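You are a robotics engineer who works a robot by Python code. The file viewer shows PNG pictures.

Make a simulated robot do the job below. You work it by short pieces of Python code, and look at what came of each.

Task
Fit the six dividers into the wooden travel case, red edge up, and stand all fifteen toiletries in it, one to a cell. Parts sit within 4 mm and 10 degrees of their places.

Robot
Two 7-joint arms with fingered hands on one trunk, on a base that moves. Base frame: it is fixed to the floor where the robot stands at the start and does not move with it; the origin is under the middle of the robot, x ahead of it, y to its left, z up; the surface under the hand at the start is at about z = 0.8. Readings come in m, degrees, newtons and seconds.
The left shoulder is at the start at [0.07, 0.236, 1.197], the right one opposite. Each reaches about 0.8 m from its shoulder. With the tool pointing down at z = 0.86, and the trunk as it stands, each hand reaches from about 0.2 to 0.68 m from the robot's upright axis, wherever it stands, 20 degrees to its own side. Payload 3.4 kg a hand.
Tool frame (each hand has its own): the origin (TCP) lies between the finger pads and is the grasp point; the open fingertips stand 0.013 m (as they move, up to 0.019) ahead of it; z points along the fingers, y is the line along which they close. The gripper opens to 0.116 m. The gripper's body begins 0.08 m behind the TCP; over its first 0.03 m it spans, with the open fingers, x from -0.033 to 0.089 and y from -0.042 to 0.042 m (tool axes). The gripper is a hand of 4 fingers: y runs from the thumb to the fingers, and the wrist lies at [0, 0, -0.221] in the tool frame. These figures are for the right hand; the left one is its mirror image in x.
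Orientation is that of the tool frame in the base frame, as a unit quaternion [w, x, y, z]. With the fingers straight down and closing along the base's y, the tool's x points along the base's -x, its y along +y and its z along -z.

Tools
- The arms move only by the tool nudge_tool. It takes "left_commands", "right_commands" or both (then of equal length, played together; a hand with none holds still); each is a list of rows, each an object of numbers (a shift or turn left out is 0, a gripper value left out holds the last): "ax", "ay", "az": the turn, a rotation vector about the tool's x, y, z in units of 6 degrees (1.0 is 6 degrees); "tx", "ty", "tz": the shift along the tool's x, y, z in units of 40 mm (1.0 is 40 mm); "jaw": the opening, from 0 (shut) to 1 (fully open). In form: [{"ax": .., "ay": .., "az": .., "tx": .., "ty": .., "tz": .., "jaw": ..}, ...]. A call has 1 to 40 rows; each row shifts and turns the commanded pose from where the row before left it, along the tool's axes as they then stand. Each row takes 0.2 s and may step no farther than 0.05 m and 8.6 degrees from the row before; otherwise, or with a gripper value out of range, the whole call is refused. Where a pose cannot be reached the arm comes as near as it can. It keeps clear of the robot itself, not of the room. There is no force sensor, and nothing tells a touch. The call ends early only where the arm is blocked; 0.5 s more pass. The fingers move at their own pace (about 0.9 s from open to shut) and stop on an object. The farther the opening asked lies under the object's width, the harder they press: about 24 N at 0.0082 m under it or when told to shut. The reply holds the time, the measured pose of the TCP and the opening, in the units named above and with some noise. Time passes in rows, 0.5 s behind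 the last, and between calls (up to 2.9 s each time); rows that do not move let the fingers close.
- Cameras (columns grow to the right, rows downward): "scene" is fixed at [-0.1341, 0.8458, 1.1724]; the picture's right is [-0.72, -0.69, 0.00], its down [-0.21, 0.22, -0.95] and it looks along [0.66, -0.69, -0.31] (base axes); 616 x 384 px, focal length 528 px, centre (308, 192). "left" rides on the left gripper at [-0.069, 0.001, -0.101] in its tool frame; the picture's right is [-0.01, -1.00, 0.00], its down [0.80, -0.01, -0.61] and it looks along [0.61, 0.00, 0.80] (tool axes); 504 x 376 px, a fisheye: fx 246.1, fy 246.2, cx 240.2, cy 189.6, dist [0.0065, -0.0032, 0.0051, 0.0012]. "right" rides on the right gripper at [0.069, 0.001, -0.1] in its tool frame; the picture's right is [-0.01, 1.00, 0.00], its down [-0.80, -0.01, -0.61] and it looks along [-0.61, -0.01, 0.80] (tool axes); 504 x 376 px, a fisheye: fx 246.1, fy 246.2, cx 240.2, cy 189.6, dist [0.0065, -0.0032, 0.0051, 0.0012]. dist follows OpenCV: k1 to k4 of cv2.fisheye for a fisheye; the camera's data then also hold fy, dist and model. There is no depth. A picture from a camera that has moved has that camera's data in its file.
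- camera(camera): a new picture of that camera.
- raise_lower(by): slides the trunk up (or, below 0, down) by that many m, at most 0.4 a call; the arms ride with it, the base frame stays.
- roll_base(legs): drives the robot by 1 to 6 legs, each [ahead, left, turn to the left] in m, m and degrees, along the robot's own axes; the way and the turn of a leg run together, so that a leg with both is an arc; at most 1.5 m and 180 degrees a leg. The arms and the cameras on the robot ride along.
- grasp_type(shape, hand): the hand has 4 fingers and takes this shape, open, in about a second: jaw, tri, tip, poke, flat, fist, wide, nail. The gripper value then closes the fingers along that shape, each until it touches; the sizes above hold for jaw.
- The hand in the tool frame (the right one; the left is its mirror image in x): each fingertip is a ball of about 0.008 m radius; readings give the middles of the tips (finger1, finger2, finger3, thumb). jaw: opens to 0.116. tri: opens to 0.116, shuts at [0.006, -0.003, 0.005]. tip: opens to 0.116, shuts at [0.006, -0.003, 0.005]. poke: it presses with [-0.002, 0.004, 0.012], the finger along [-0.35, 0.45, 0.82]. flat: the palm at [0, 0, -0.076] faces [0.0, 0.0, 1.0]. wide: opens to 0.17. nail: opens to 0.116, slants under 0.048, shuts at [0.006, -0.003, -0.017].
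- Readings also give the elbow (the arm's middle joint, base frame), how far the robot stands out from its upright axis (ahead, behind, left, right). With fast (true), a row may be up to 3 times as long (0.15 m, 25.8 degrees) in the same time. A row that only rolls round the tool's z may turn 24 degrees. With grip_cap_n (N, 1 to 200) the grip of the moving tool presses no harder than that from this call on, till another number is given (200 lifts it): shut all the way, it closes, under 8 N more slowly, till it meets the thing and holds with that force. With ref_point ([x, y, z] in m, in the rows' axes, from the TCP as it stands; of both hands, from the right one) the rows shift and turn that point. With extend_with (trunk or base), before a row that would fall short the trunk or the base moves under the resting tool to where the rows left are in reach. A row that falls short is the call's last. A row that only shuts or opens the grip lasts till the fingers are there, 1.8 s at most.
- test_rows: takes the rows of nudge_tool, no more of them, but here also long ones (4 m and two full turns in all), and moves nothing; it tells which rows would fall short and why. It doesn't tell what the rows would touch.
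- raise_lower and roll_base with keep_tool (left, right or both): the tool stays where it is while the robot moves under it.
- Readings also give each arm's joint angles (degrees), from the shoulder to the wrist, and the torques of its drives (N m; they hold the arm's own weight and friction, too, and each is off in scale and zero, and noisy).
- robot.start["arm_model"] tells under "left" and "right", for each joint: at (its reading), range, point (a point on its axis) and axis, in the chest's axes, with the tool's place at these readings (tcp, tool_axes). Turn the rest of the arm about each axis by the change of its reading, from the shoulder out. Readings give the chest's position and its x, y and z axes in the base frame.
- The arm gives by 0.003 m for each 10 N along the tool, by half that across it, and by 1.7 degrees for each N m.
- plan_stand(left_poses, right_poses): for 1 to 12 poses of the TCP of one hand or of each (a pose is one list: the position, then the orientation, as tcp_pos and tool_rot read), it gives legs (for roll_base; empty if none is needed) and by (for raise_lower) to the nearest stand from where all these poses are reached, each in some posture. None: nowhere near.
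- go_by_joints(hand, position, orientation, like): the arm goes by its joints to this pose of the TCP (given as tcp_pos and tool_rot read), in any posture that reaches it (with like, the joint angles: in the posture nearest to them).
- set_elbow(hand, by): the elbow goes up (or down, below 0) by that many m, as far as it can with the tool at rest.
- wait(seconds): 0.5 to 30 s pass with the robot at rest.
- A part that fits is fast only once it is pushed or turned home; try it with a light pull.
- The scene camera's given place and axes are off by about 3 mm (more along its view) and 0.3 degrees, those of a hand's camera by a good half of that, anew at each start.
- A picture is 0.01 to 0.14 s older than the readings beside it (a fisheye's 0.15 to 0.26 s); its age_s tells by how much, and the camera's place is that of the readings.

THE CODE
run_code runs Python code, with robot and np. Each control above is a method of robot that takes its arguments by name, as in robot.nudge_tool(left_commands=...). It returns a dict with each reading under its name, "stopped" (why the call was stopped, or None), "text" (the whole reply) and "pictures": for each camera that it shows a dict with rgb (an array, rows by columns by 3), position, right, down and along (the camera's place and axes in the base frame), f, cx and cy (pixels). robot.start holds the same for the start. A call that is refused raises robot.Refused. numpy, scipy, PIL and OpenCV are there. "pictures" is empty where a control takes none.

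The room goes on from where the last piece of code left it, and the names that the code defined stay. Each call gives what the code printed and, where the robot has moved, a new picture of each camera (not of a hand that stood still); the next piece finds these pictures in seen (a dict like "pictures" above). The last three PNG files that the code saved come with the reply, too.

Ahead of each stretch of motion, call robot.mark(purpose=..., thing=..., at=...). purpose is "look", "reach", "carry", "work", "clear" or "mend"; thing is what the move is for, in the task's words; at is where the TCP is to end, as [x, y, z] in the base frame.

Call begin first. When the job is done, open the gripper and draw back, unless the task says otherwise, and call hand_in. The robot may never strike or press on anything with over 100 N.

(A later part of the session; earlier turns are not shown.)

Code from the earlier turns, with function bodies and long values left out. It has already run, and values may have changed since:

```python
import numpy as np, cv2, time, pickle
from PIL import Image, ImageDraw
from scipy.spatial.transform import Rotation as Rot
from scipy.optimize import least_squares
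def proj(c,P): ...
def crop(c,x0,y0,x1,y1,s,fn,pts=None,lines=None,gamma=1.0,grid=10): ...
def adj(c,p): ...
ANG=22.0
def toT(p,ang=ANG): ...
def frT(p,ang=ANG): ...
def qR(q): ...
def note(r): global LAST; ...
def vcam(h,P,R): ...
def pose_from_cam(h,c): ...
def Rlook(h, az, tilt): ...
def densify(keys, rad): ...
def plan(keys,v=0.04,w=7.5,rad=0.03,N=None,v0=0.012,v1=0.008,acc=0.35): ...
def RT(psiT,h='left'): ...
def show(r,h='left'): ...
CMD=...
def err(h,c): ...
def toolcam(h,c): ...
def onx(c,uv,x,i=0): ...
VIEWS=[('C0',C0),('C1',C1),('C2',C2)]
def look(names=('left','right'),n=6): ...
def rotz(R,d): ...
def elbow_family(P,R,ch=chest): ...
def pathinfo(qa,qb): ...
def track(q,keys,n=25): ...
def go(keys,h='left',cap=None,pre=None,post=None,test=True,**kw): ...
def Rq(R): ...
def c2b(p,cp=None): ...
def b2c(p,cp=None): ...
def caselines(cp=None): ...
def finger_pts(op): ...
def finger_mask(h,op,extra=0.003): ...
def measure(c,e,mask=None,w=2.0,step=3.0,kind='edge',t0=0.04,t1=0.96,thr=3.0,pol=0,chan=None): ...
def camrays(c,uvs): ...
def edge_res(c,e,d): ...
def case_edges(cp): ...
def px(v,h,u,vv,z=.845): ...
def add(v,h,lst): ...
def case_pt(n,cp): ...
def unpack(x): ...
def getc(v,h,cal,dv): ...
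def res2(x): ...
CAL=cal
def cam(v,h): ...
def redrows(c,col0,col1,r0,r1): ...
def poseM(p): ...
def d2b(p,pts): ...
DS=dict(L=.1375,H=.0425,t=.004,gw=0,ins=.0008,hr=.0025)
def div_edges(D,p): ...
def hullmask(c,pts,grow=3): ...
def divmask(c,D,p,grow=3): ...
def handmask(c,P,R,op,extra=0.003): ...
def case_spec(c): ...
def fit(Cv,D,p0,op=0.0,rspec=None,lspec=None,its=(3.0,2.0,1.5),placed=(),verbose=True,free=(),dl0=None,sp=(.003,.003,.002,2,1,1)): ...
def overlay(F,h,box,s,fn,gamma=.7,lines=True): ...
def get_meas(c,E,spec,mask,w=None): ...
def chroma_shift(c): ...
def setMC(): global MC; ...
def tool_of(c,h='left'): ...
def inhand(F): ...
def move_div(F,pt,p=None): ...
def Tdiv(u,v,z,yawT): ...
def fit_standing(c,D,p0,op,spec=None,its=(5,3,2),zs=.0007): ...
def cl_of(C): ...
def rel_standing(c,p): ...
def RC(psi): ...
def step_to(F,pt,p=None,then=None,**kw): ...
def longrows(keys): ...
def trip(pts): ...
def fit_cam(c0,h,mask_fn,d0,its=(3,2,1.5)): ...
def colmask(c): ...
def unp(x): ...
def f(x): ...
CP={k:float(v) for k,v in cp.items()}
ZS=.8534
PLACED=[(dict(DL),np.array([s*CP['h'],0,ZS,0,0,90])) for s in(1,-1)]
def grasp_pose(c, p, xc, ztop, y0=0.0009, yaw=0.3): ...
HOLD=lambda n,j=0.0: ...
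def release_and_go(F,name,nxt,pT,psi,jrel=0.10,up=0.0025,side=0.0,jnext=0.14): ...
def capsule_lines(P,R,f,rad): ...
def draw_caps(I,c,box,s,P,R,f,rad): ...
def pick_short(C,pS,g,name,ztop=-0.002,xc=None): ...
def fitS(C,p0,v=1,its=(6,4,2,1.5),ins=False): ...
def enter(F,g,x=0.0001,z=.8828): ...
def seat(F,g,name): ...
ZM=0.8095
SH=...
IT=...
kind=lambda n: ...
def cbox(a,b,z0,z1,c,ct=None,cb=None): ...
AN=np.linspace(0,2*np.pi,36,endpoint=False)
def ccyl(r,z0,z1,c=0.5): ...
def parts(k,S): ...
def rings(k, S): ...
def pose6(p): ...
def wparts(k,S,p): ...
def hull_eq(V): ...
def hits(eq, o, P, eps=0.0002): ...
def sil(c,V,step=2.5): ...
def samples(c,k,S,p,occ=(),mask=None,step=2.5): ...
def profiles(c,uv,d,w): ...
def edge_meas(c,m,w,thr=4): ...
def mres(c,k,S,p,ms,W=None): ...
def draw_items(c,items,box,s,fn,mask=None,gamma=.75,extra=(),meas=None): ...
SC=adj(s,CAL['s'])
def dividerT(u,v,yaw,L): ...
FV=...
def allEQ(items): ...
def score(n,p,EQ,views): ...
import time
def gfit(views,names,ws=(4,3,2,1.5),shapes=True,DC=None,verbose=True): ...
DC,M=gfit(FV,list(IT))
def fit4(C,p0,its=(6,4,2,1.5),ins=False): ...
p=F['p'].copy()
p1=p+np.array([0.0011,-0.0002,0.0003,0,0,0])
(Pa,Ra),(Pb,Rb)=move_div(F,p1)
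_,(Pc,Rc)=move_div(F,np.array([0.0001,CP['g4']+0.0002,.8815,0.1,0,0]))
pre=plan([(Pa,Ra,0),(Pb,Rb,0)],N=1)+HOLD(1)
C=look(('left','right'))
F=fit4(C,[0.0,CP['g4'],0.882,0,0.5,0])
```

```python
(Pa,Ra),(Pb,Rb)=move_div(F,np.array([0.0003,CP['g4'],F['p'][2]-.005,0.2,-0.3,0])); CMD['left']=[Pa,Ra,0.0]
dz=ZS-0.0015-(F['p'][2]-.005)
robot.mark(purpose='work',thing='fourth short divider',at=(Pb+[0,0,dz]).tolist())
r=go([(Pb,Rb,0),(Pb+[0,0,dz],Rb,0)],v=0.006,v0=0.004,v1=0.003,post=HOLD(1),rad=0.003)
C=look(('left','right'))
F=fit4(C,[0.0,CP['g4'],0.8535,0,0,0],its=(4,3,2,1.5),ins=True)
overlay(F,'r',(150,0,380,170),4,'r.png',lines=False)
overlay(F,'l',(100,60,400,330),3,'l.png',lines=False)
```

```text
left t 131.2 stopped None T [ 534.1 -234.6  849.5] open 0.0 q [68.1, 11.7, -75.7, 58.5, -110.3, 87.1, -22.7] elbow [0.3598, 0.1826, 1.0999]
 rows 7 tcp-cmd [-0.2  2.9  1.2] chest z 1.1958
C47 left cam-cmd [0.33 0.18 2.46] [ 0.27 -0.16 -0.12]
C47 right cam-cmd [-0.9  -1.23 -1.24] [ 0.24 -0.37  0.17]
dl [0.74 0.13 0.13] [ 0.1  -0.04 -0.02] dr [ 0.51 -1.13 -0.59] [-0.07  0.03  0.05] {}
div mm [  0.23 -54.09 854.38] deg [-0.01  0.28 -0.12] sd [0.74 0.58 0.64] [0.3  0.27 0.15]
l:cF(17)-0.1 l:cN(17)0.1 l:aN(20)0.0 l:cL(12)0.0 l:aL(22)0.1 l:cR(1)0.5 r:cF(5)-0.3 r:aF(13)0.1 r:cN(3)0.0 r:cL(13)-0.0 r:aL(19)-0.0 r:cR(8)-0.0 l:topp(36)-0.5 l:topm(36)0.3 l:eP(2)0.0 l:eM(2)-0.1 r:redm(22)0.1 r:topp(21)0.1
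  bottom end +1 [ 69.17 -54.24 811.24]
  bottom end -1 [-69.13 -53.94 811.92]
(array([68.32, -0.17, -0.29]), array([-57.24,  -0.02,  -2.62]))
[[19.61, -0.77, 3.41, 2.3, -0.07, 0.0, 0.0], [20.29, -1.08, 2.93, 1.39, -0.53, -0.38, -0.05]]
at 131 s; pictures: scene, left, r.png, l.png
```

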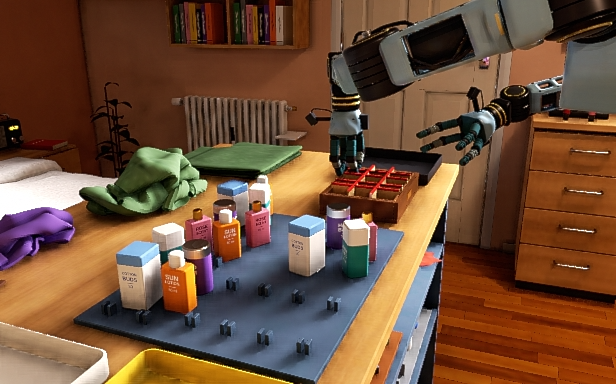

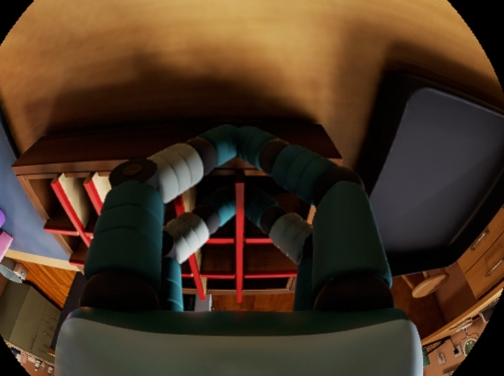

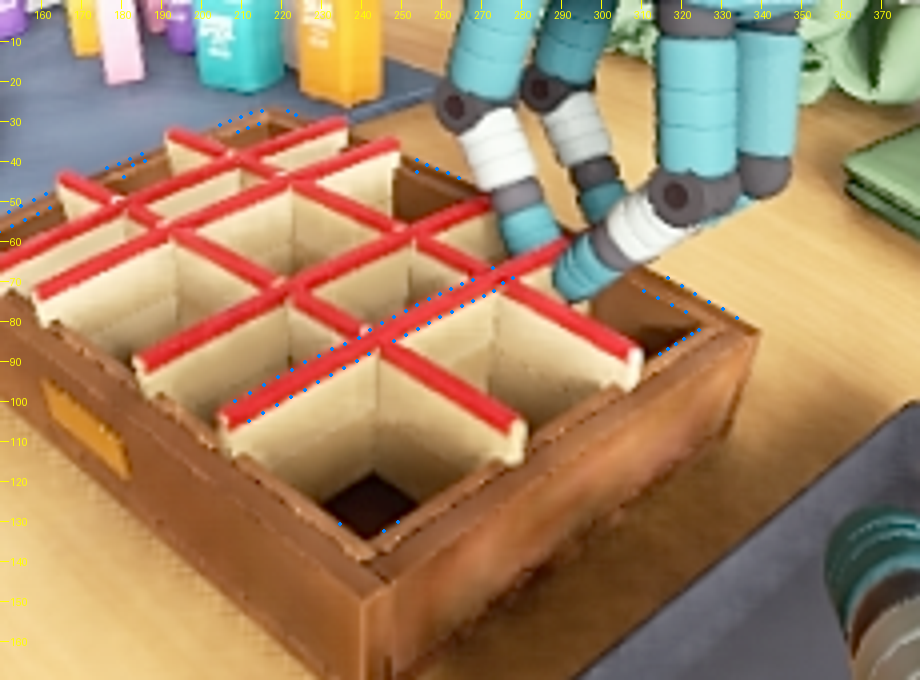

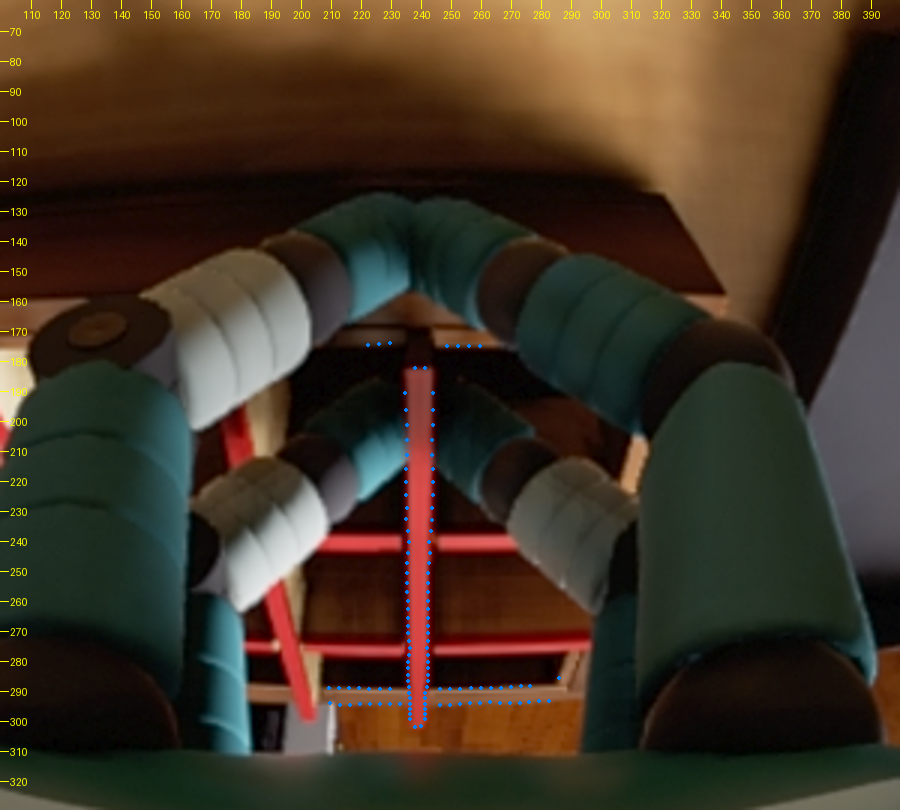

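```python
PLACED.append((dict(DS),np.array([0,CP['g4'],ZS,0,0,0]))); FS4=F
# refit box2 and the far items with the newer views
c42=adj(VIEWS[42][1]['right'],CAL['r']); print(VIEWS[42][0])
IT['box2']=[657,55,85]
EQ=allEQ(IT); vs={k:(adj(FV[k][0],DC[k]),)+FV[k][1:] for k in ['S1','C12','C7','C6']}; best=[]
for yaw in range(50,130,8):
    for du in (-6,-3,0,3):
        for dv in (-4,0,4):
            p=[657+du,55+dv,yaw]; best.append((score('box2',p,EQ,vs),p))
best.sort(key=lambda x:-x[0]); print(best[:5]); IT['box2']=best[0][1]
t0=time.time(); DC,M=gfit(FV,list(IT),ws=(3,2,1.5),DC=DC)
draw_items(adj(SC,DC['S1']),IT,(140,165,300,280),6,'a.png')
draw_items(adj(FV['C7'][0],DC['C7']),IT,(350,0,504,180),5,'b.png')
```

```text
C42
[(np.float64(381.58534965218115), [660, 51, 74]), (np.float64(353.5576507416969), [660, 51, 82]), (np.float64(309.88784625918885), [660, 51, 66]), (np.float64(275.4202299451484), [660, 55, 74]), (np.float64(263.3601004064483), [657, 51, 90])]
w 3 med 0.33 12
w 2 med 0.31 23
w 1.5 med 0.3 36
box1 [468.1 168.6  75.8] [('S1', 70), ('C12', 13), ('C7', 53), ('C2', 47), ('C34', 43), ('C29', 52), ('C1', 60), ('C0', 61), ('C13', 36)]
box2 [660.2  49.6  78.3] [('S1', 27), ('C12', 27), ('C7', 61), ('C6', 22)]
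box3 [635.7 337.7  96. ] [('S1', 69), ('C12', 70), ('C34', 112), ('C29', 64), ('C1', 60), ('C0', 22), ('C13', 37)]
deo1 [397.9 153.  124.4] [('S1', 56), ('C12', 20), ('C7', 51), ('C6', 28), ('C29', 21), ('C1', 45), ('C0', 40)]
deo2 [609.9  44.3 100.9] [('S1', 32), ('C12', 78), ('C7', 69), ('C6', 59), ('C13', 18)]
deo3 [643.3 263.7 161.1] [('S1', 25), ('C12', 23), ('C34', 27), ('C29', 33), ('C1', 15), ('C13', 8)]
jar1 [453.1  69.9  13.3] [('S1', 40), ('C7', 45), ('C6', 21), ('C1', 46), ('C0', 47), ('C13', 23)]
jar2 [635.2 121.   -1. ] [('S1', 23), ('C12', 48), ('C7', 52), ('C2', 60), ('C13', 52)]
jar3 [583.8 282.8  -4.5] [('S1', 31), ('C12', 86), ('C29', 29), ('C1', 47), ('C0', 24), ('C13', 132)]
sun1 [629.7  -8.9  90.9] [('S1', 17), ('C7', 46), ('C6', 55), ('C2', 32)]
sun2 [599.1 178.7  57.8] [('S1', 48), ('C12', 97), ('C7', 7), ('C2', 49), ('C13', 164)]
sun3 [579.8 333.   -0.1] [('S1', 53), ('C12', 72), ('C34', 56), ('C29', 80), ('C1', 40), ('C0', 49), ('C13', 34)]
rose1 [397.1  95.5 125.7] [('S1', 26), ('C7', 20), ('C6', 59), ('C1', 41), ('C0', 40)]
rose2 [578.6 113.2  61.6] [('S1', 47), ('C12', 83), ('C7', 67), ('C2', 76), ('C13', 101)]
rose3 [648.2 180.9  63.5] [('S1', 26), ('C2', 7), ('C29', 6)]
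box {'a': 45.6, 'b': 37.5, 'H': 79.2, 'hb': 64.3, 'c': 2.7}
deo {'a': 36.7, 'b': 31.7, 'H': 78.4, 'hb': 50.8, 'c': 2.9}
jar {'r': 19.0, 'rl': 18.9, 'H': 69.4, 'hb': 56.4}
rose {'a': 37.8, 'b': 19.6, 'H': 75.6, 'hb': 60.4, 'c': 2.0, 'r': 7.3}
sun {'a': 37.4, 'b': 25.8, 'H': 78.6, 'hb': 63.4, 'c': 3.1, 'r': 9.5}
S1 [-1.  -0.   0.7  0.2  0.1  5. ]
C12 [-1.3  1.5  0.3  0.3  0.3 -2.5]
C7 [ 0.8  0.4 -0.7 -1.2  1.9  0.5]
C6 [ 1.5  0.8 -0.1 -0.3  0.2  3.2]
C2 [-1.7  2.2  0.2  0.4  2.  -0.5]
C34 [ 0.1  0.3 -0.5 -0.9  2.6  0.3]
C29 [ 0.3  1.7 -0.6 -0.8  0.7  0.2]
C1 [ 1.3  0.3  0.6 -0.9  0.5  0.4]
C0 [-0.3  0.1 -1.   0.1 -1.1  0.9]
C13 [-0.1  1.3  0.  -0.4  0.6 -0.1]
at 131 s; pictures: a.png, b.png
```

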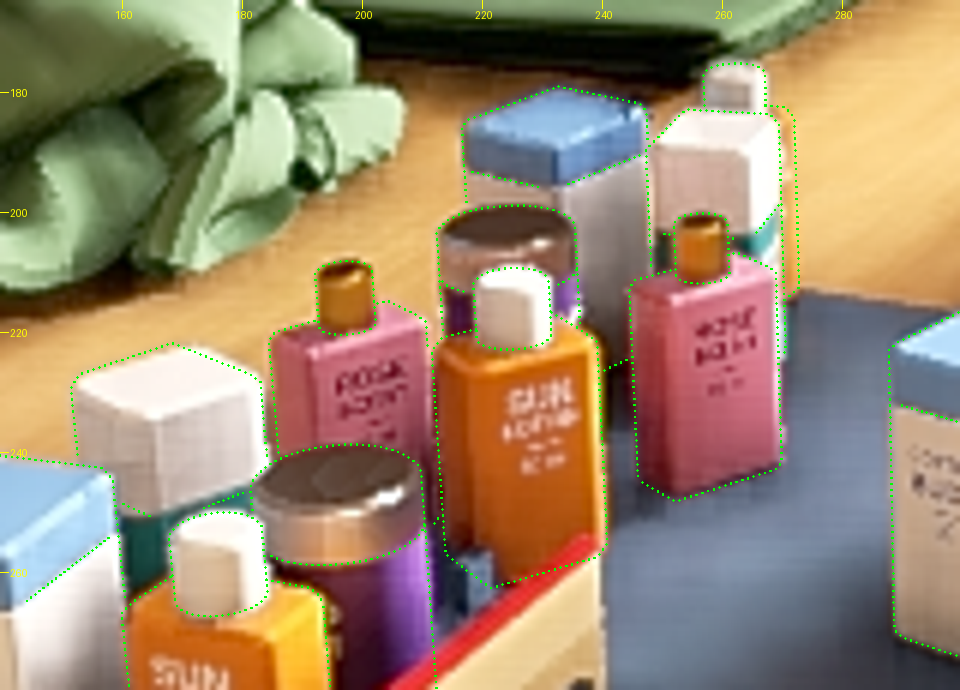

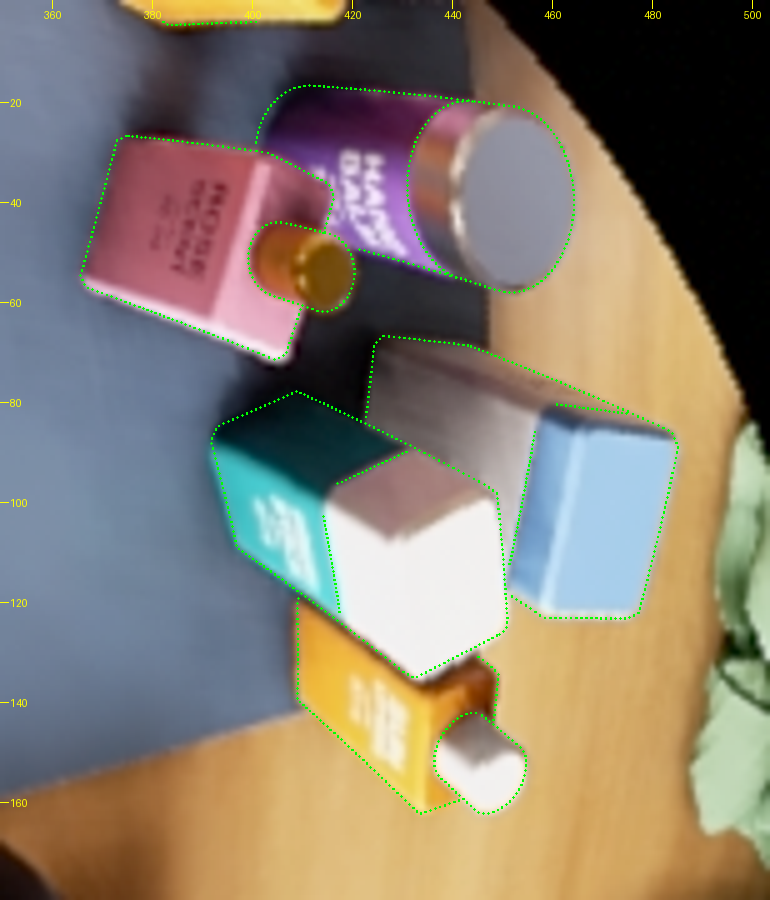

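```python
def fpts(op):  # mm, centres (y,z) tip, DIP, PIP, base
    a=np.interp(op,[0,18,60,116],[0,1,2,3]); tab=np.array([[[7,4],[18,-11],[37,-39],[28,-80]],[[17,5],[27,-11],[42.5,-40],[28,-80]],[[38,5],[43.5,-12.5],[51,-43],[28,-80]],[[66,5],[63,-13],[55,-46],[28,-80]]],float)
    i=min(int(a),2); return tab[i]+(tab[i+1]-tab[i])*(a-i)
def fspheres(op,op2=None):
    P=[];Rr=[]; rad=[8.3,9.,11.5,12.]
    for sx in (1,-1):
        f=fpts(op if (op2 is None or sx>0) else op2)
        for sy in (1,-1):
            for i in range(3):
                for t in np.linspace(0,1,7):
                    y,z=f[i]+(f[i+1]-f[i])*t; P.append((sx*19,sy*y,z)); Rr.append(rad[i]+(rad[i+1]-rad[i])*t)
    return np.array(P),np.array(Rr)
def sd_item(k,p,Q,cham=True):   # Q in table-frame mm (z absolute); p=(u,v,yaw[,dz])
    S=SH[k]; a=np.radians(p[2]); d=Q[:,:2]-np.array(p[:2]); x=np.abs(d@[np.cos(a),np.sin(a)]); y=np.abs(d@[-np.sin(a),np.cos(a)]); z=Q[:,2]-ZM*1e3-(p[3] if len(p)>3 else 0)
    def bx(a,b,h,c): return np.linalg.norm(np.maximum(np.stack([x-a/2+c,y-b/2+c,z-h+c],1),0),axis=1)-c
    def cy(r,h): return np.hypot(np.maximum(np.hypot(x,y)-r,0),np.maximum(z-h,0))
    if k in('box','deo'): return bx(S['a'],S['b'],S['H'],S['c']*cham)
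    if k=='jar': return cy(S['r'],S['H'])
    return np.minimum(bx(S['a'],S['b'],S['hb'],S['c']*cham),cy(S['r'],S['H']))
def RTmm(psi):
    d=np.array([np.cos(np.radians(psi)),np.sin(np.radians(psi)),0]); x=-d; z=np.array([0,0,-1.]); return np.stack([x,np.cross(z,x),z],1)
def clear(Pt,psi,op,items,skip=()):
    P,Rr=fspheres(op); Q=P@RTmm(psi).T+np.array(Pt); out=[((sd_item(kind(n),p,Q)-Rr).min(),n) for n,p in items.items() if n not in skip]
    return min(out) if out else (99,'')
GW={'box':45.,'deo':30.5,'jar':22.,'sun':24.5,'rose':19.}   # opening at contact (4 balls)
GZ={'box':79.2-7,'deo':78.4-8.5,'jar':69.4-5.5,'sun':63.4-7,'rose':60.4-7}  # ball centre above the item's foot
def gpsi(n,p): return p[2]+(90 if kind(n)=='box' else 0)
for n,p in IT.items():
    k=kind(n); z=ZM*1e3+GZ[k]+5; s_=n+' '
    if k=='jar':
        print(n,[(ps,round(clear((p[0],p[1],z),ps,GW[k]+14,IT,[n])[0],1)) for ps in range(0,180,15)]); continue
    ps=gpsi(n,p); R=RTmm(ps)
    for xc in (0,19,-19):
        P=np.array([p[0],p[1],z])-R[:,0]*xc; c_=clear(P,ps,GW[k]+10,IT,[n]); s_+=' xc%d: %.1f %s |'%(xc,c_[0],c_[1])
    print(s_)
COL={'deo':79.3,'rose':46.14,'box':6.07,'sun':-37.1,'jar':-76.3}; ROW={1:45.1,0:0.,-1:-45.1}
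def cellT(k,r):
    q=toT(c2b((ROW[r]/1e3,COL[k]/1e3,0)))*1e3; return [q[0],q[1],CP['yaw']+(90 if k=='box' else 0),1.2]
FULL={k+str(r+1):cellT(k,r) for k in COL for r in ROW}
for k in COL:
    p=cellT(k,0); z=ZM*1e3+1.2+GZ[k]+5
    for ps in ([0,90] if k=='jar' else [0]):
        print(k,ps,sorted([(round(clear((p[0],p[1],z),ps+CP['yaw'],GW[k]+5,{n:q})[0],1),n) for n,q in FULL.items() if n!=k+'1'])[:7])
```

```text
box1  xc0: 13.9 deo1 | xc19: -4.7 deo1 | xc-19: 32.8 deo1 |
box2  xc0: 4.4 deo2 | xc19: -4.1 deo2 | xc-19: 8.5 sun1 |
box3  xc0: 9.5 deo3 | xc19: -2.8 jar3 | xc-19: 8.9 deo3 |
deo1  xc0: 1.2 box1 | xc19: 14.7 box1 | xc-19: -6.5 rose1 |
deo2  xc0: -10.3 box2 | xc19: -8.2 box2 | xc-19: -8.2 box2 |
deo3  xc0: 5.1 box3 | xc19: -1.1 box3 | xc-19: 12.4 box3 |
jar1 [(0, np.float64(13.2)), (15, np.float64(5.8)), (30, np.float64(1.9)), (45, np.float64(4.7)), (60, np.float64(10.7)), (75, np.float64(11.6)), (90, np.float64(4.7)), (105, np.float64(1.9)), (120, np.float64(5.7)), (135, np.float64(12.4)), (150, np.float64(20.1)), (165, np.float64(21.4))]
jar2 [(0, np.float64(4.0)), (15, np.float64(2.3)), (30, np.float64(3.2)), (45, np.float64(0.3)), (60, np.float64(2.7)), (75, np.float64(3.6)), (90, np.float64(9.5)), (105, np.float64(5.1)), (120, np.float64(0.9)), (135, np.float64(2.7)), (150, np.float64(5.4)), (165, np.float64(0.3))]
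jar3 [(0, np.float64(3.1)), (15, np.float64(-0.4)), (30, np.float64(-6.0)), (45, np.float64(-3.8)), (60, np.float64(-0.8)), (75, np.float64(1.8)), (90, np.float64(-1.9)), (105, np.float64(-2.3)), (120, np.float64(-0.4)), (135, np.float64(-2.1)), (150, np.float64(-5.7)), (165, np.float64(-4.5))]
sun1  xc0: 4.9 box2 | xc19: -11.7 box2 | xc-19: 23.2 box2 |
sun2  xc0: -5.7 rose3 | xc19: -5.6 rose3 | xc-19: 0.8 rose2 |
sun3  xc0: -4.4 jar3 | xc19: -8.9 box3 | xc-19: -8.1 jar3 |
rose1  xc0: -0.5 deo1 | xc19: -12.3 deo1 | xc-19: -8.9 jar1 |
rose2  xc0: -7.0 jar2 | xc19: -8.9 jar2 | xc-19: -5.3 deo2 |
rose3  xc0: -8.8 sun2 | xc19: -1.2 sun2 | xc-19: -4.6 jar2 |
deo 0 [(np.float64(1.4), 'rose1'), (np.float64(4.4), 'rose0'), (np.float64(4.4), 'rose2'), (np.float64(5.5), 'deo0'), (np.float64(5.5), 'deo2'), (np.float64(10.2), 'box1'), (np.float64(12.2), 'box0')]
rose 0 [(np.float64(-9.2), 'box1'), (np.float64(-8.8), 'deo1'), (np.float64(-2.1), 'box0'), (np.float64(-2.1), 'box2'), (np.float64(-1.7), 'deo0'), (np.float64(-1.7), 'deo2'), (np.float64(5.0), 'rose0')]
box 0 [(np.float64(1.0), 'sun1'), (np.float64(3.6), 'rose1'), (np.float64(4.5), 'sun0'), (np.float64(4.5), 'sun2'), (np.float64(5.3), 'box0'), (np.float64(5.3), 'box2'), (np.float64(6.3), 'rose0')]
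sun 0 [(np.float64(-8.9), 'box1'), (np.float64(-6.7), 'jar1'), (np.float64(-2.0), 'box0'), (np.float64(-2.0), 'box2'), (np.float64(-0.2), 'jar0'), (np.float64(-0.2), 'jar2'), (np.float64(5.3), 'sun0')]
jar 0 [(np.float64(-2.0), 'sun1'), (np.float64(2.3), 'sun0'), (np.float64(2.3), 'sun2'), (np.float64(6.5), 'jar0'), (np.float64(6.5), 'jar2'), (np.float64(17.9), 'box1'), (np.float64(19.4), 'box0')]
jar 90 [(np.float64(-0.3), 'jar0'), (np.float64(-0.3), 'jar2'), (np.float64(1.1), 'sun1'), (np.float64(2.2), 'sun0'), (np.float64(2.2), 'sun2'), (np.float64(31.7), 'box0'), (np.float64(31.7), 'box2')]
at 131 s; pictures: none, as the robot has not moved
```

```python
GZ.update({'box':79.2-13,'deo':78.4-12,'jar':69.4-11})
MAT=dict(IT); INCASE={}
def allitems(): return {**MAT,**INCASE}
def Tm(P): return toT(P)*1e3
def Bm(Pmm): return frT(np.array(Pmm,float)/1e3)
def RB2T(R): return Rot.from_euler('z',-ANG,degrees=True).as_matrix()@R
def path_clear(keys,rad,held=None,skip=(),start=None):
    ks=[tuple(start or CMD['left'])]+[tuple(k) for k in keys]; s_,P,sl,J=densify(ks,rad); ii=np.linspace(0,len(s_)-1,70).astype(int); Rs=sl(s_[ii]).as_matrix(); Js=np.interp(s_[ii],np.arange(len(ks)),J); best=(99,'',0)
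    for i,R,j in zip(ii,Rs,Js):
        Q,Rr=fspheres(held[1] if held else j*116)
        if held: Q=np.r_[Q,held[0]]; Rr=np.r_[Rr,np.zeros(len(held[0]))]
        Q=Q@RB2T(R).T+Tm(P[i])
        for n,p in allitems().items():
            if n in skip: continue
            d=(sd_item(kind(n),p,Q)-Rr).min()
            if d<best[0]: best=(round(d,1),n,Tm(P[i]).round(0))
    return best
def fit_item(c,n,p0,op,others,ws=(6,4,2,1.5),free_z=0.7,mask=None,verbose=True):
    k=kind(n); x=np.r_[p0[:3],0.]; mask=finger_mask('left',op/1e3,0.002) if mask is None else mask; occ=[e for q,E in allEQ({a:b for a,b in others.items() if a!=n}).items() for e in E]
    for w in ws:
        ms=[edge_meas(c,m,w) for m in samples(c,k,SH[k],x,occ,mask,step=2.5)]; ms=[m for m in ms if len(m['t'])]; wt=np.concatenate([np.clip(m['g']/15,.3,1) for m in ms])
        s_=least_squares(lambda x:np.r_[mres(c,k,SH[k],x,ms)*wt/.7,(x-np.r_[p0[:3],0])/np.array([5,5,5,free_z])*3],x,loss='soft_l1'); x=s_.x
    if verbose: print(n,'fit',x.round(1),'was',np.round(p0[:3],1),'n',len(wt),'med',np.median(np.abs(s_.fun)).round(2))
    return x,ms
def hoverkeys(n,psi,z=915.):
    p=MAT[n]; j=(GW[kind(n)]+12)/116; return Bm((p[0],p[1],z)),RT(psi),j
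NAME={'box':'cotton-buds box','deo':'deodorant','jar':'hand-balm jar','sun':'sun lotion','rose':'rose scent'}
F=FS4; P,R=tool_of(F['cl']); CMD['left']=[P+[0,0,-0.0005],R,0.0]
Ph,Rh,j=hoverkeys('box1',-14.2)
P1=P+[0,0,0.0005]
keys=[(P1+[0,0,0.07],R,0.10),(Bm((470,40,935)),RT(-10),j),(Ph+[0,0,0.012],Rh,j),(Ph,Rh,j)]
print(path_clear(keys,[0.04,0.05,0.012],start=(P1,R,.1)))
robot.mark(purpose='clear',thing='fourth short divider',at=(P+[0,0,0.06]).tolist())
go([(P1,R,0.10)],N=1,post=[dict(jaw=0.10)])
robot.mark(purpose='reach',thing='first cotton-buds box',at=(Ph-[0,0,0.035]).tolist())
r=go(keys,rad=[0.04,0.05,0.012],post=HOLD(2,j))
C=look(('left','right')); c=cl_of(C)
x,ms=fit_item(c,'box1',MAT['box1'],j*116,MAT)
draw_items(c,{**MAT,'box1':x},(0,0,504,376),2,'a.png',mask=finger_mask('left',j*.116,0.002),meas=ms)
crop(C['right'],120,0,350,170,4,'b.png')
```

```text
(np.float64(18.2), 'box1', array([468., 169., 915.]))
left t 132.3 stopped None T [ 534.5 -234.9  849.9] open 0.0113 q [68.1, 11.7, -75.7, 58.7, -110.4, 87.1, -22.6] elbow [0.3598, 0.1826, 1.0999]
 rows 2 tcp-cmd [-0.2  3.  -1.2] chest z 1.1955
left t 136.8 stopped None T [466.2 170.6 912. ] open 0.0566 q [53.9, 100.2, -69.2, 122.9, -92.7, 74.1, -57.8] elbow [0.0892, 0.4269, 1.221]
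 rows 18 tcp-cmd [-1.8  1.9 -3. ] chest z 1.1969
C48 left cam-cmd [-0.3   3.09 -3.06] [-0.3   0.27  0.29]
C48 right cam-cmd [ 0.32  2.3  -0.61] [ 0.11 -0.3   0.14]
box1 fit [470.7 167.   75.8  -0.3] was [468.1 168.6  75.8] n 143 med 0.26
at 137 s; pictures: scene, left, a.png, b.png
```

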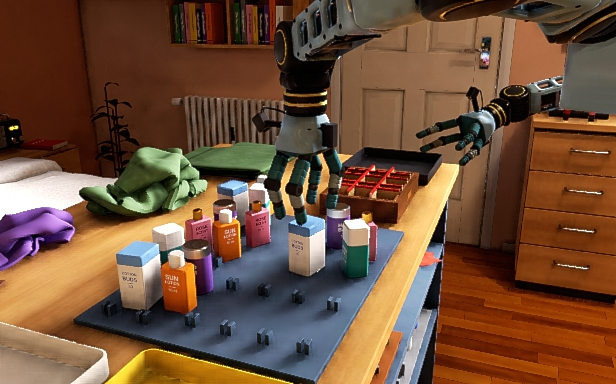

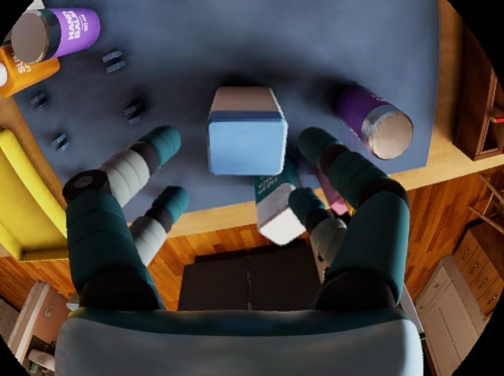

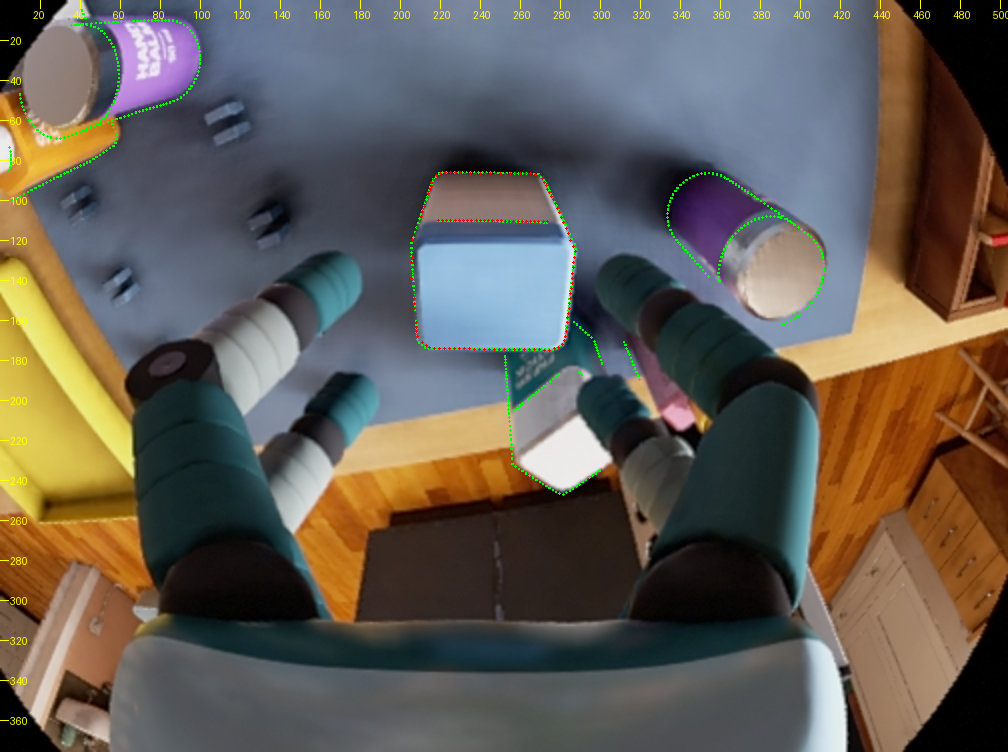

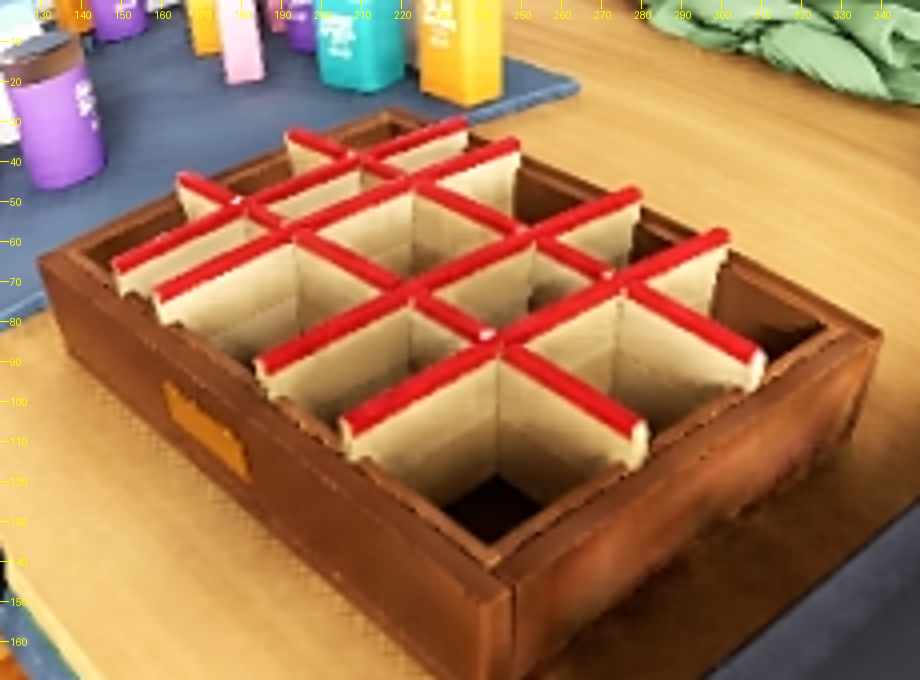

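```python
def draw_fingers(c,op,box,s,fn,I=None):
    P,R=tool_of(c); I=I or crop(c,*box,s,fn,gamma=.6,grid=10); D=ImageDraw.Draw(I); f=fpts(op); rad=[8.,9.,11.5]
    for sx in (1,-1):
        for sy in (1,-1):
            for i in range(3):
                q=P+R@np.array([sx*19,sy*f[i][0],f[i][1]])/1e3; d=q-c['position']; e1=np.cross(d,[0,0,1.]); e1/=np.linalg.norm(e1); e2=np.cross(d,e1); e2/=np.linalg.norm(e2)
                uv=proj(c,q+rad[i]/1e3*(np.cos(AN)[:,None]*e1+np.sin(AN)[:,None]*e2)); X=(uv-box[:2]+.5)*s-.5
                D.line([tuple(p) for p in np.r_[X,X[:1]]],fill=(255,255,0))
    I.save(fn)
draw_fingers(c,56.6,(50,100,430,310),4,'a.png')
```

```text
at 137 s; pictures: a.png
```

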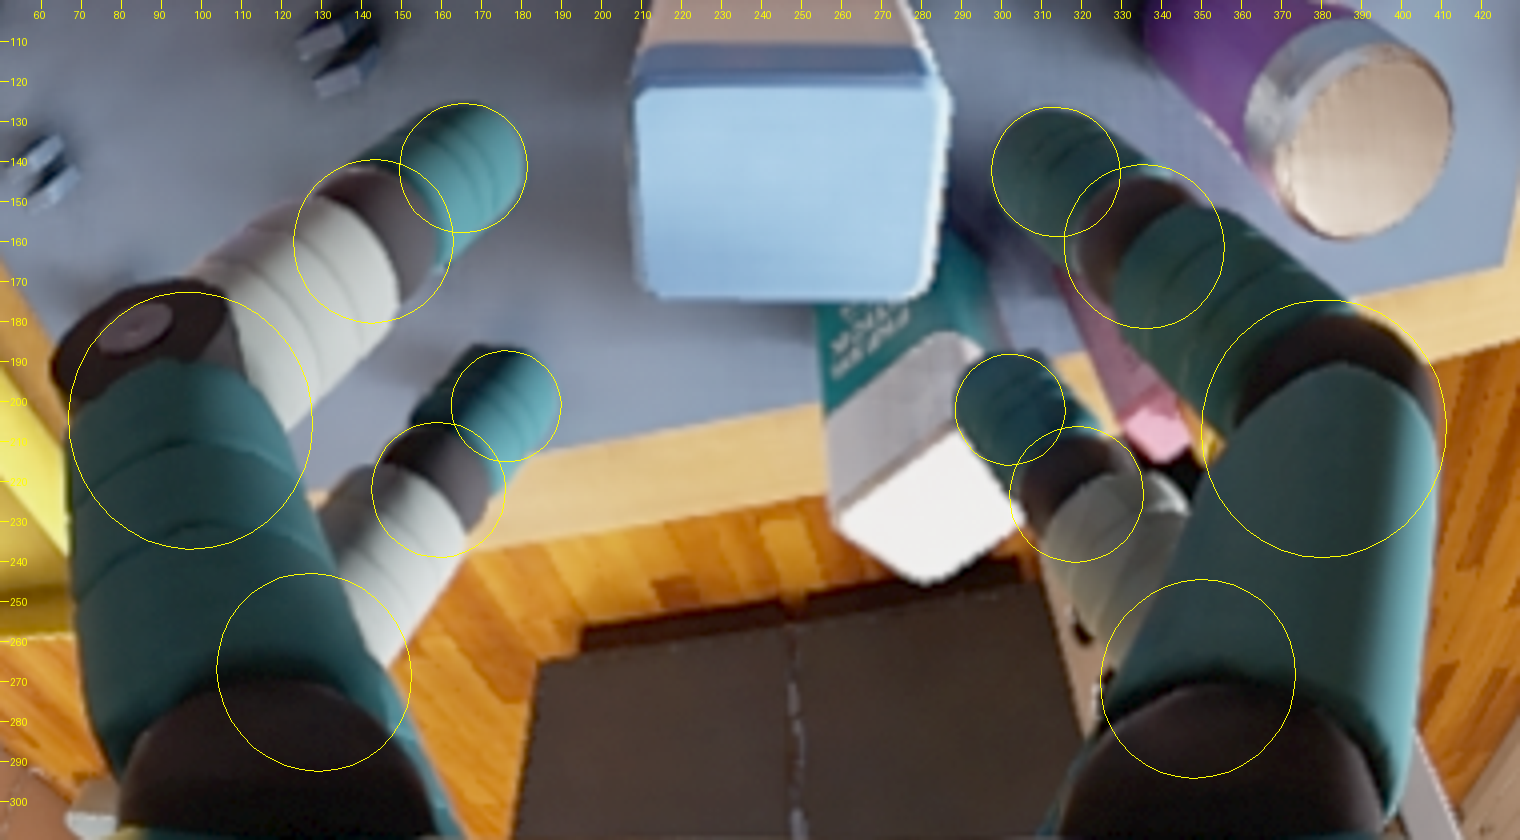

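```python
def heldpts(k,p,P,R):   # item's hull points in the tool frame (mm)
    V=np.concatenate(wparts(k,SH[k],p)); lo=V[V[:,2]<V[:,2].min()+.004]; mid=(lo[:,None]+lo[None])/2
    return (np.r_[V,mid.reshape(-1,3)[::3]]-P)@R*1e3
def item_T(p):
    R,t=pose6(p); T=np.eye(4); T[:3,:3]=R; T[:3,3]=t; return T
def tool_T(P,R):
    T=np.eye(4); T[:3,:3]=R; T[:3,3]=P; return T
def T_to_p(T):
    R=RB2T(T[:3,:3]); z=R[:,2]; ax=np.cross([0,0,1],z); s_=np.linalg.norm(ax); rv=ax/(s_+1e-12)*np.arcsin(min(s_,1)); R2=Rot.from_rotvec(rv).as_matrix().T@R; t=Tm(T[:3,3])
    return np.array([t[0],t[1],np.degrees(np.arctan2(R2[1,0],R2[0,0])),t[2]-ZM*1e3,np.degrees(rv[0]),np.degrees(rv[1])])
def near(a,b,m=180): return a+np.round((b-a)/m)*m
H={}
def pick4(C,n,x,psi,row,psiC=0,zb=860.,squeeze=7,ordinal='',dry=False,rad=(0.03,0.04),zc=903.):
    k=kind(n); Pa,Ra=tool_of(cl_of(C)); j=CMD['left'][2]
    psi=psi if k=='jar' else near(gpsi(n,x),psi); Rg=RT(psi); Pg=Bm((x[0],x[1],ZM*1e3+x[3]+GZ[k]+5))-Rg[:,1]*0.0004
    jg=(GW[k]-squeeze)/116; G=np.linalg.inv(tool_T(Pg,Rg))@item_T(x)
    ce=cellT(k,row); Rt=RC(psiC); Pt=Bm((ce[0],ce[1],zb+GZ[k]+5))-Rt[:,1]*0.0004; zt=(zc+GZ[k]+5)/1e3
    k1=[(Pg+[0,0,0.022],Rg,j),(Pg,Rg,j)]; k2=[(np.r_[Pg[:2],zt],Rg,jg),(np.r_[Pt[:2],zt],Rt,jg),(Pt,Rt,jg)]
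    print('descent',path_clear(k1,0.008,skip=[n],start=(Pa,Ra,j)),'own',path_clear(k1,0.008,skip=[q for q in allitems() if q!=n],start=(Pa,Ra,j)),'carry',path_clear(k2,list(rad),held=(heldpts(k,x,Pg,Rg),GW[k]),skip=[n],start=(Pg,Rg,jg)))
    if dry: return
    CMD['left']=[Pa,Ra,j]
    r=go(k1,v=0.014,v0=0.008,v1=0.004,rad=0.008,post=[dict(jaw=j),dict(jaw=jg)])
    H.update(n=n,G=G,row=row,jg=jg,op=r['left_opening']*1e3,psiC=psiC,ordinal=ordinal,Pg=Pg,Rg=Rg,k2=k2,rad=list(rad),Pt=Pt); print('opening',H['op'])
    assert abs(H['op']-GW[k])<4.5
    return carry()
def carry():
    n=H['n']; robot.mark(purpose='carry',thing=H['ordinal']+' '+NAME[kind(n)],at=(H['Pt']-[0,0,0.049]).tolist()); MAT.pop(n)
    return go(H['k2'],rad=H['rad'],post=HOLD(2,H['jg']))
r=pick4(C,'box1',x,-14,1,ordinal='first')
C=look(('left','right','scene'))
P,R=tool_of(cl_of(C)); p=T_to_p(tool_T(P,R)@H['G']); print(p.round(2),cellT('box',1))
draw_items(cl_of(C),{'box1':p},(100,30,400,300),3,'a.png',mask=finger_mask('left',.045,0.002))
draw_items(adj(C['right'],CAL['r']),{'box1':p},(120,0,350,170),4,'b.png')
```

```text
descent (np.float64(17.2), 'deo1', array([471., 167., 891.])) own (np.float64(4.0), 'box1', array([471., 167., 891.])) carry (np.float64(16.5), 'deo1', array([471., 167., 880.]))
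left t 139.7 stopped None T [469.7 166.  879.7] open 0.0402 q [50.8, 96.9, -71.6, 121.2, -97.2, 69.9, -56.2] elbow [0.1011, 0.433, 1.2049]
 rows 7 tcp-cmd [-0.9 -0.6 -0.7] chest z 1.1969
opening 40.2
Traceback (most recent call last):
  File "code90", line 29, in <module>
    r=pick4(C,'box1',x,-14,1,ordinal='first')
  File "code90", line 24, in pick4
    assert abs(H['op']-GW[k])<4.5
           ^^^^^^^^^^^^^^^^^^^^^^
AssertionError
at 140 s; pictures: scene, left
```

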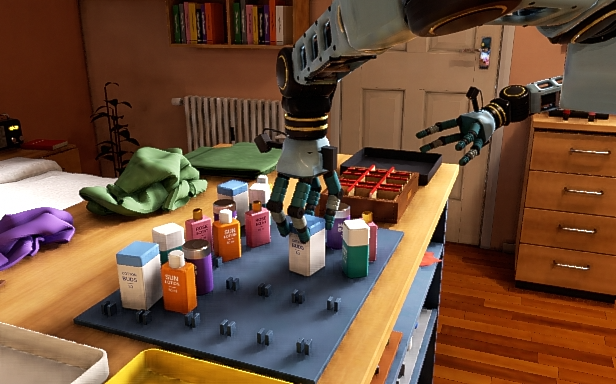

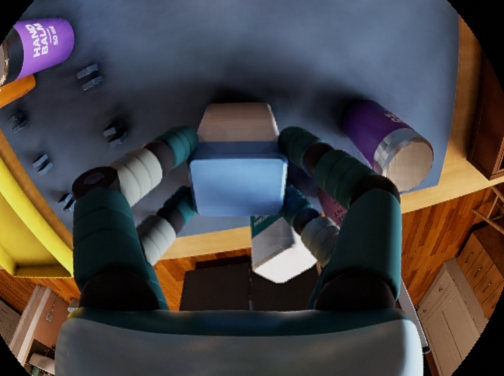

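```python
C=look(('left',)); c=cl_of(C)
x2,ms=fit_item(c,'box1',x,40,MAT)
P,R=tool_of(c); print((R.T@(pose6(x2)[1]-P)*1e3).round(1))
I=draw_items(c,{'box1':x2},(120,80,360,260),5,'a.png',mask=finger_mask('left',.040,0.002),meas=ms,gamma=.6)
draw_fingers(c,40.2,(120,80,360,260),5,'a.png',I)
print({k:v for k,v in LAST.items() if 'tip' in k or 'finger' in k or 'thumb' in k})
```

```text
C49 left cam-cmd [-1.44 -2.12 -0.35] [-0.21 -0.2  -0.27]
box1 fit [469.4 165.4  76.5   0.7] was [470.7 167.   75.8] n 125 med 0.29
[ 0.3  1.2 69.8]
{'left_fingertips': [[-0.0192, 0.0264, 0.0039], [0.0188, 0.029, 0.0048], [0.0194, -0.0284, 0.0055], [-0.0188, -0.0265, 0.0045]], 'right_fingertips': [[0.0192, 0.0658, 0.0046], [-0.0185, 0.0664, 0.0048], [-0.0188, -0.0666, 0.0046], [0.0187, -0.066, 0.0052]]}
at 140 s; pictures: a.png
```

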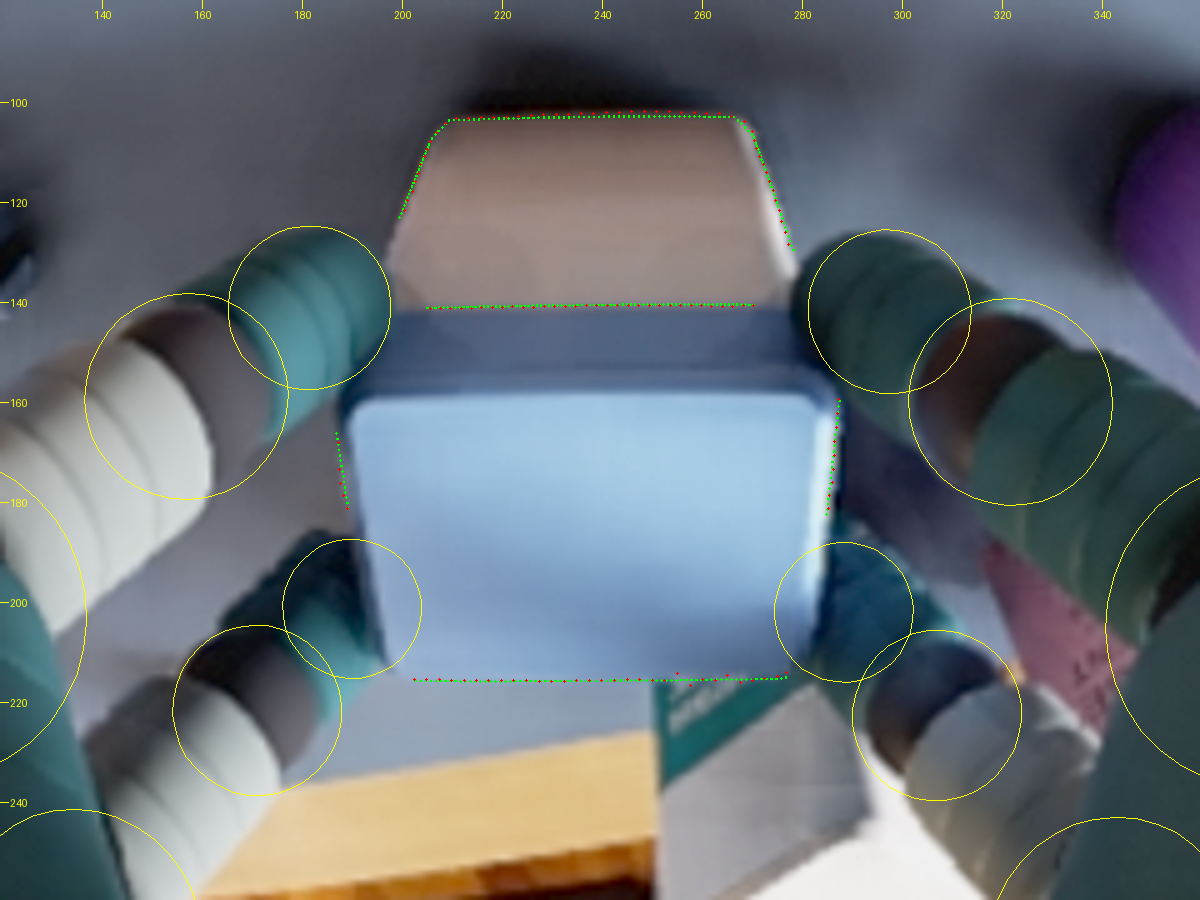

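```python
jg=34/116
r=go([],post=[dict(jaw=jg)]); H['jg']=jg; H['k2']=[(a,b,jg) for a,b,_ in H['k2']]
print(r['left_fingertips'])
C=look(('left',)); c=cl_of(C)
x2,ms=fit_item(c,'box1',x,38,MAT)
P,R=tool_of(c); print((R.T@(pose6(x2)[1]-P)*1e3).round(1))
I=draw_items(c,{'box1':x2},(120,80,360,260),5,'a.png',mask=finger_mask('left',.040,0.002),meas=ms,gamma=.6)
draw_fingers(c,40.2,(120,80,360,260),5,'a.png',I)
```

```text
left t 140.8 stopped None T [469.7 166.  879.7] open 0.0389 q [50.8, 96.9, -71.6, 121.2, -97.2, 69.9, -56.2] elbow [0.1011, 0.433, 1.2049]
 rows 1 tcp-cmd [-0.9 -0.6 -0.7] chest z 1.1969
[[-0.0183, 0.0262, 0.0043], [0.0191, 0.0276, 0.0045], [0.0189, -0.0285, 0.0039], [-0.0194, -0.0265, 0.0042]]
C50 left cam-cmd [-1.44 -2.12 -0.36] [-0.21 -0.2  -0.27]
box1 fit [468.9 165.1  77.    0.5] was [470.7 167.   75.8] n 118 med 0.38
[ 0.7  0.7 70. ]
at 141 s; pictures: scene, a.png
```

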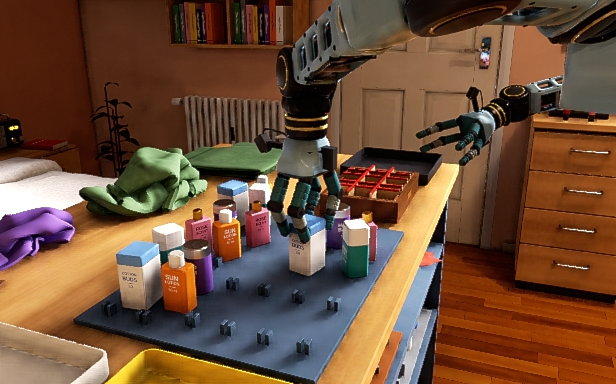

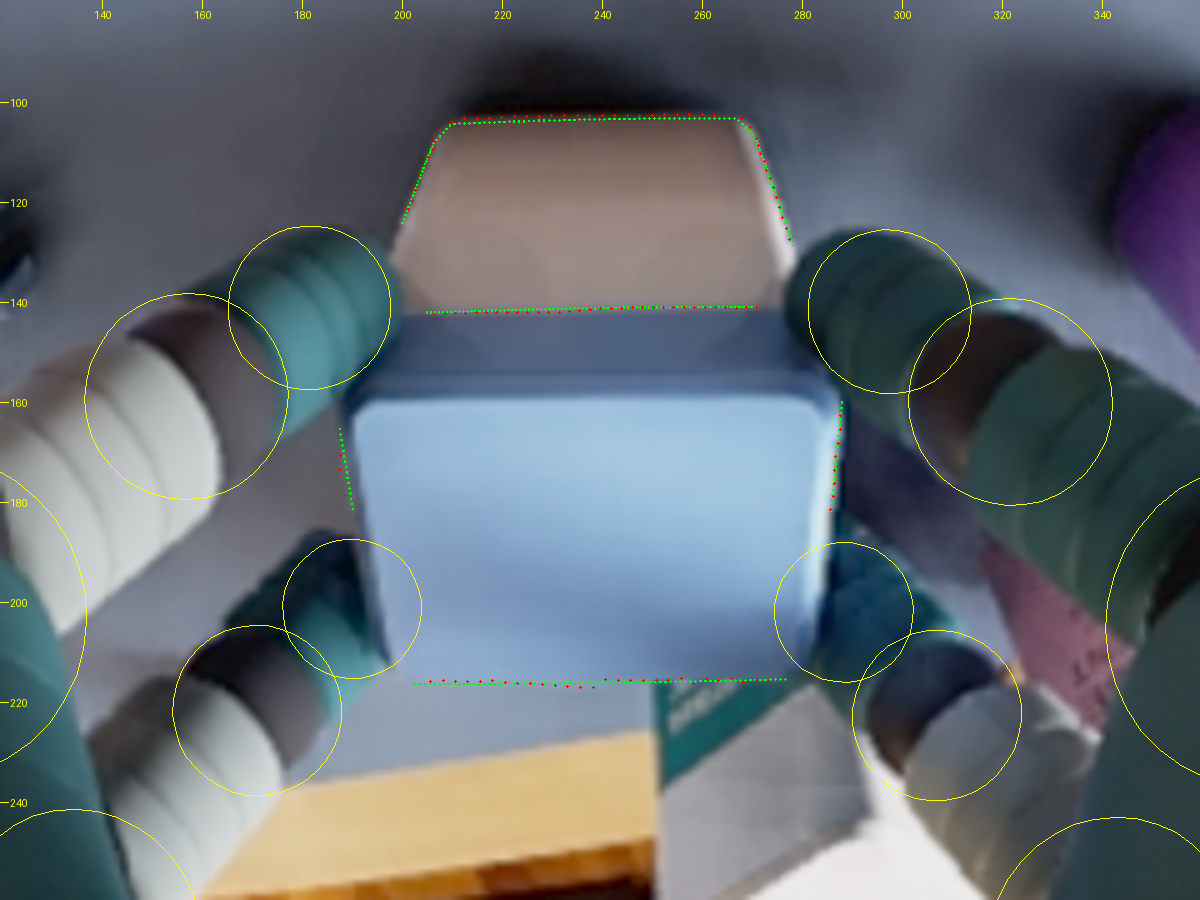

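```python
H['G']=np.linalg.inv(tool_T(P,R))@item_T(x2)
r=carry()
C=look(('left','right','scene'))
P,R=tool_of(cl_of(C)); p=T_to_p(tool_T(P,R)@H['G']); print(p.round(2),cellT('box',1),r['left_fingertips'])
draw_items(cl_of(C),{'box1':p},(100,30,400,300),3,'a.png',mask=finger_mask('left',.040,0.002))
draw_items(adj(C['right'],CAL['r']),{'box1':p},(120,0,350,170),4,'b.png')
```

```text
left t 146.0 stopped None T [ 509.9 -178.4  930.7] open 0.0389 q [69.7, 27.9, -70.5, 88.1, -108.8, 98.5, -11.7] elbow [0.3432, 0.259, 1.1191]
 rows 18 tcp-cmd [-0.7  0.1 -0.5] chest z 1.1966
C51 left cam-cmd [ 0.11 -0.19 -0.45] [ 0.07 -0.21 -0.09]
C51 right cam-cmd [-0.46 -0.29  0.37] [ 0.19 -0.3   0.05]
[ 510.18 -177.86   92.09   51.27    0.22    0.05] [np.float64(510.5458921139534), np.float64(-178.06382785460232), 90.74675546192438, 1.2] [[-0.0191, 0.0251, 0.0034], [0.0194, 0.0276, 0.0039], [0.0189, -0.0285, 0.0039], [-0.0194, -0.0265, 0.0042]]
at 146 s; pictures: scene, left, a.png, b.png
```

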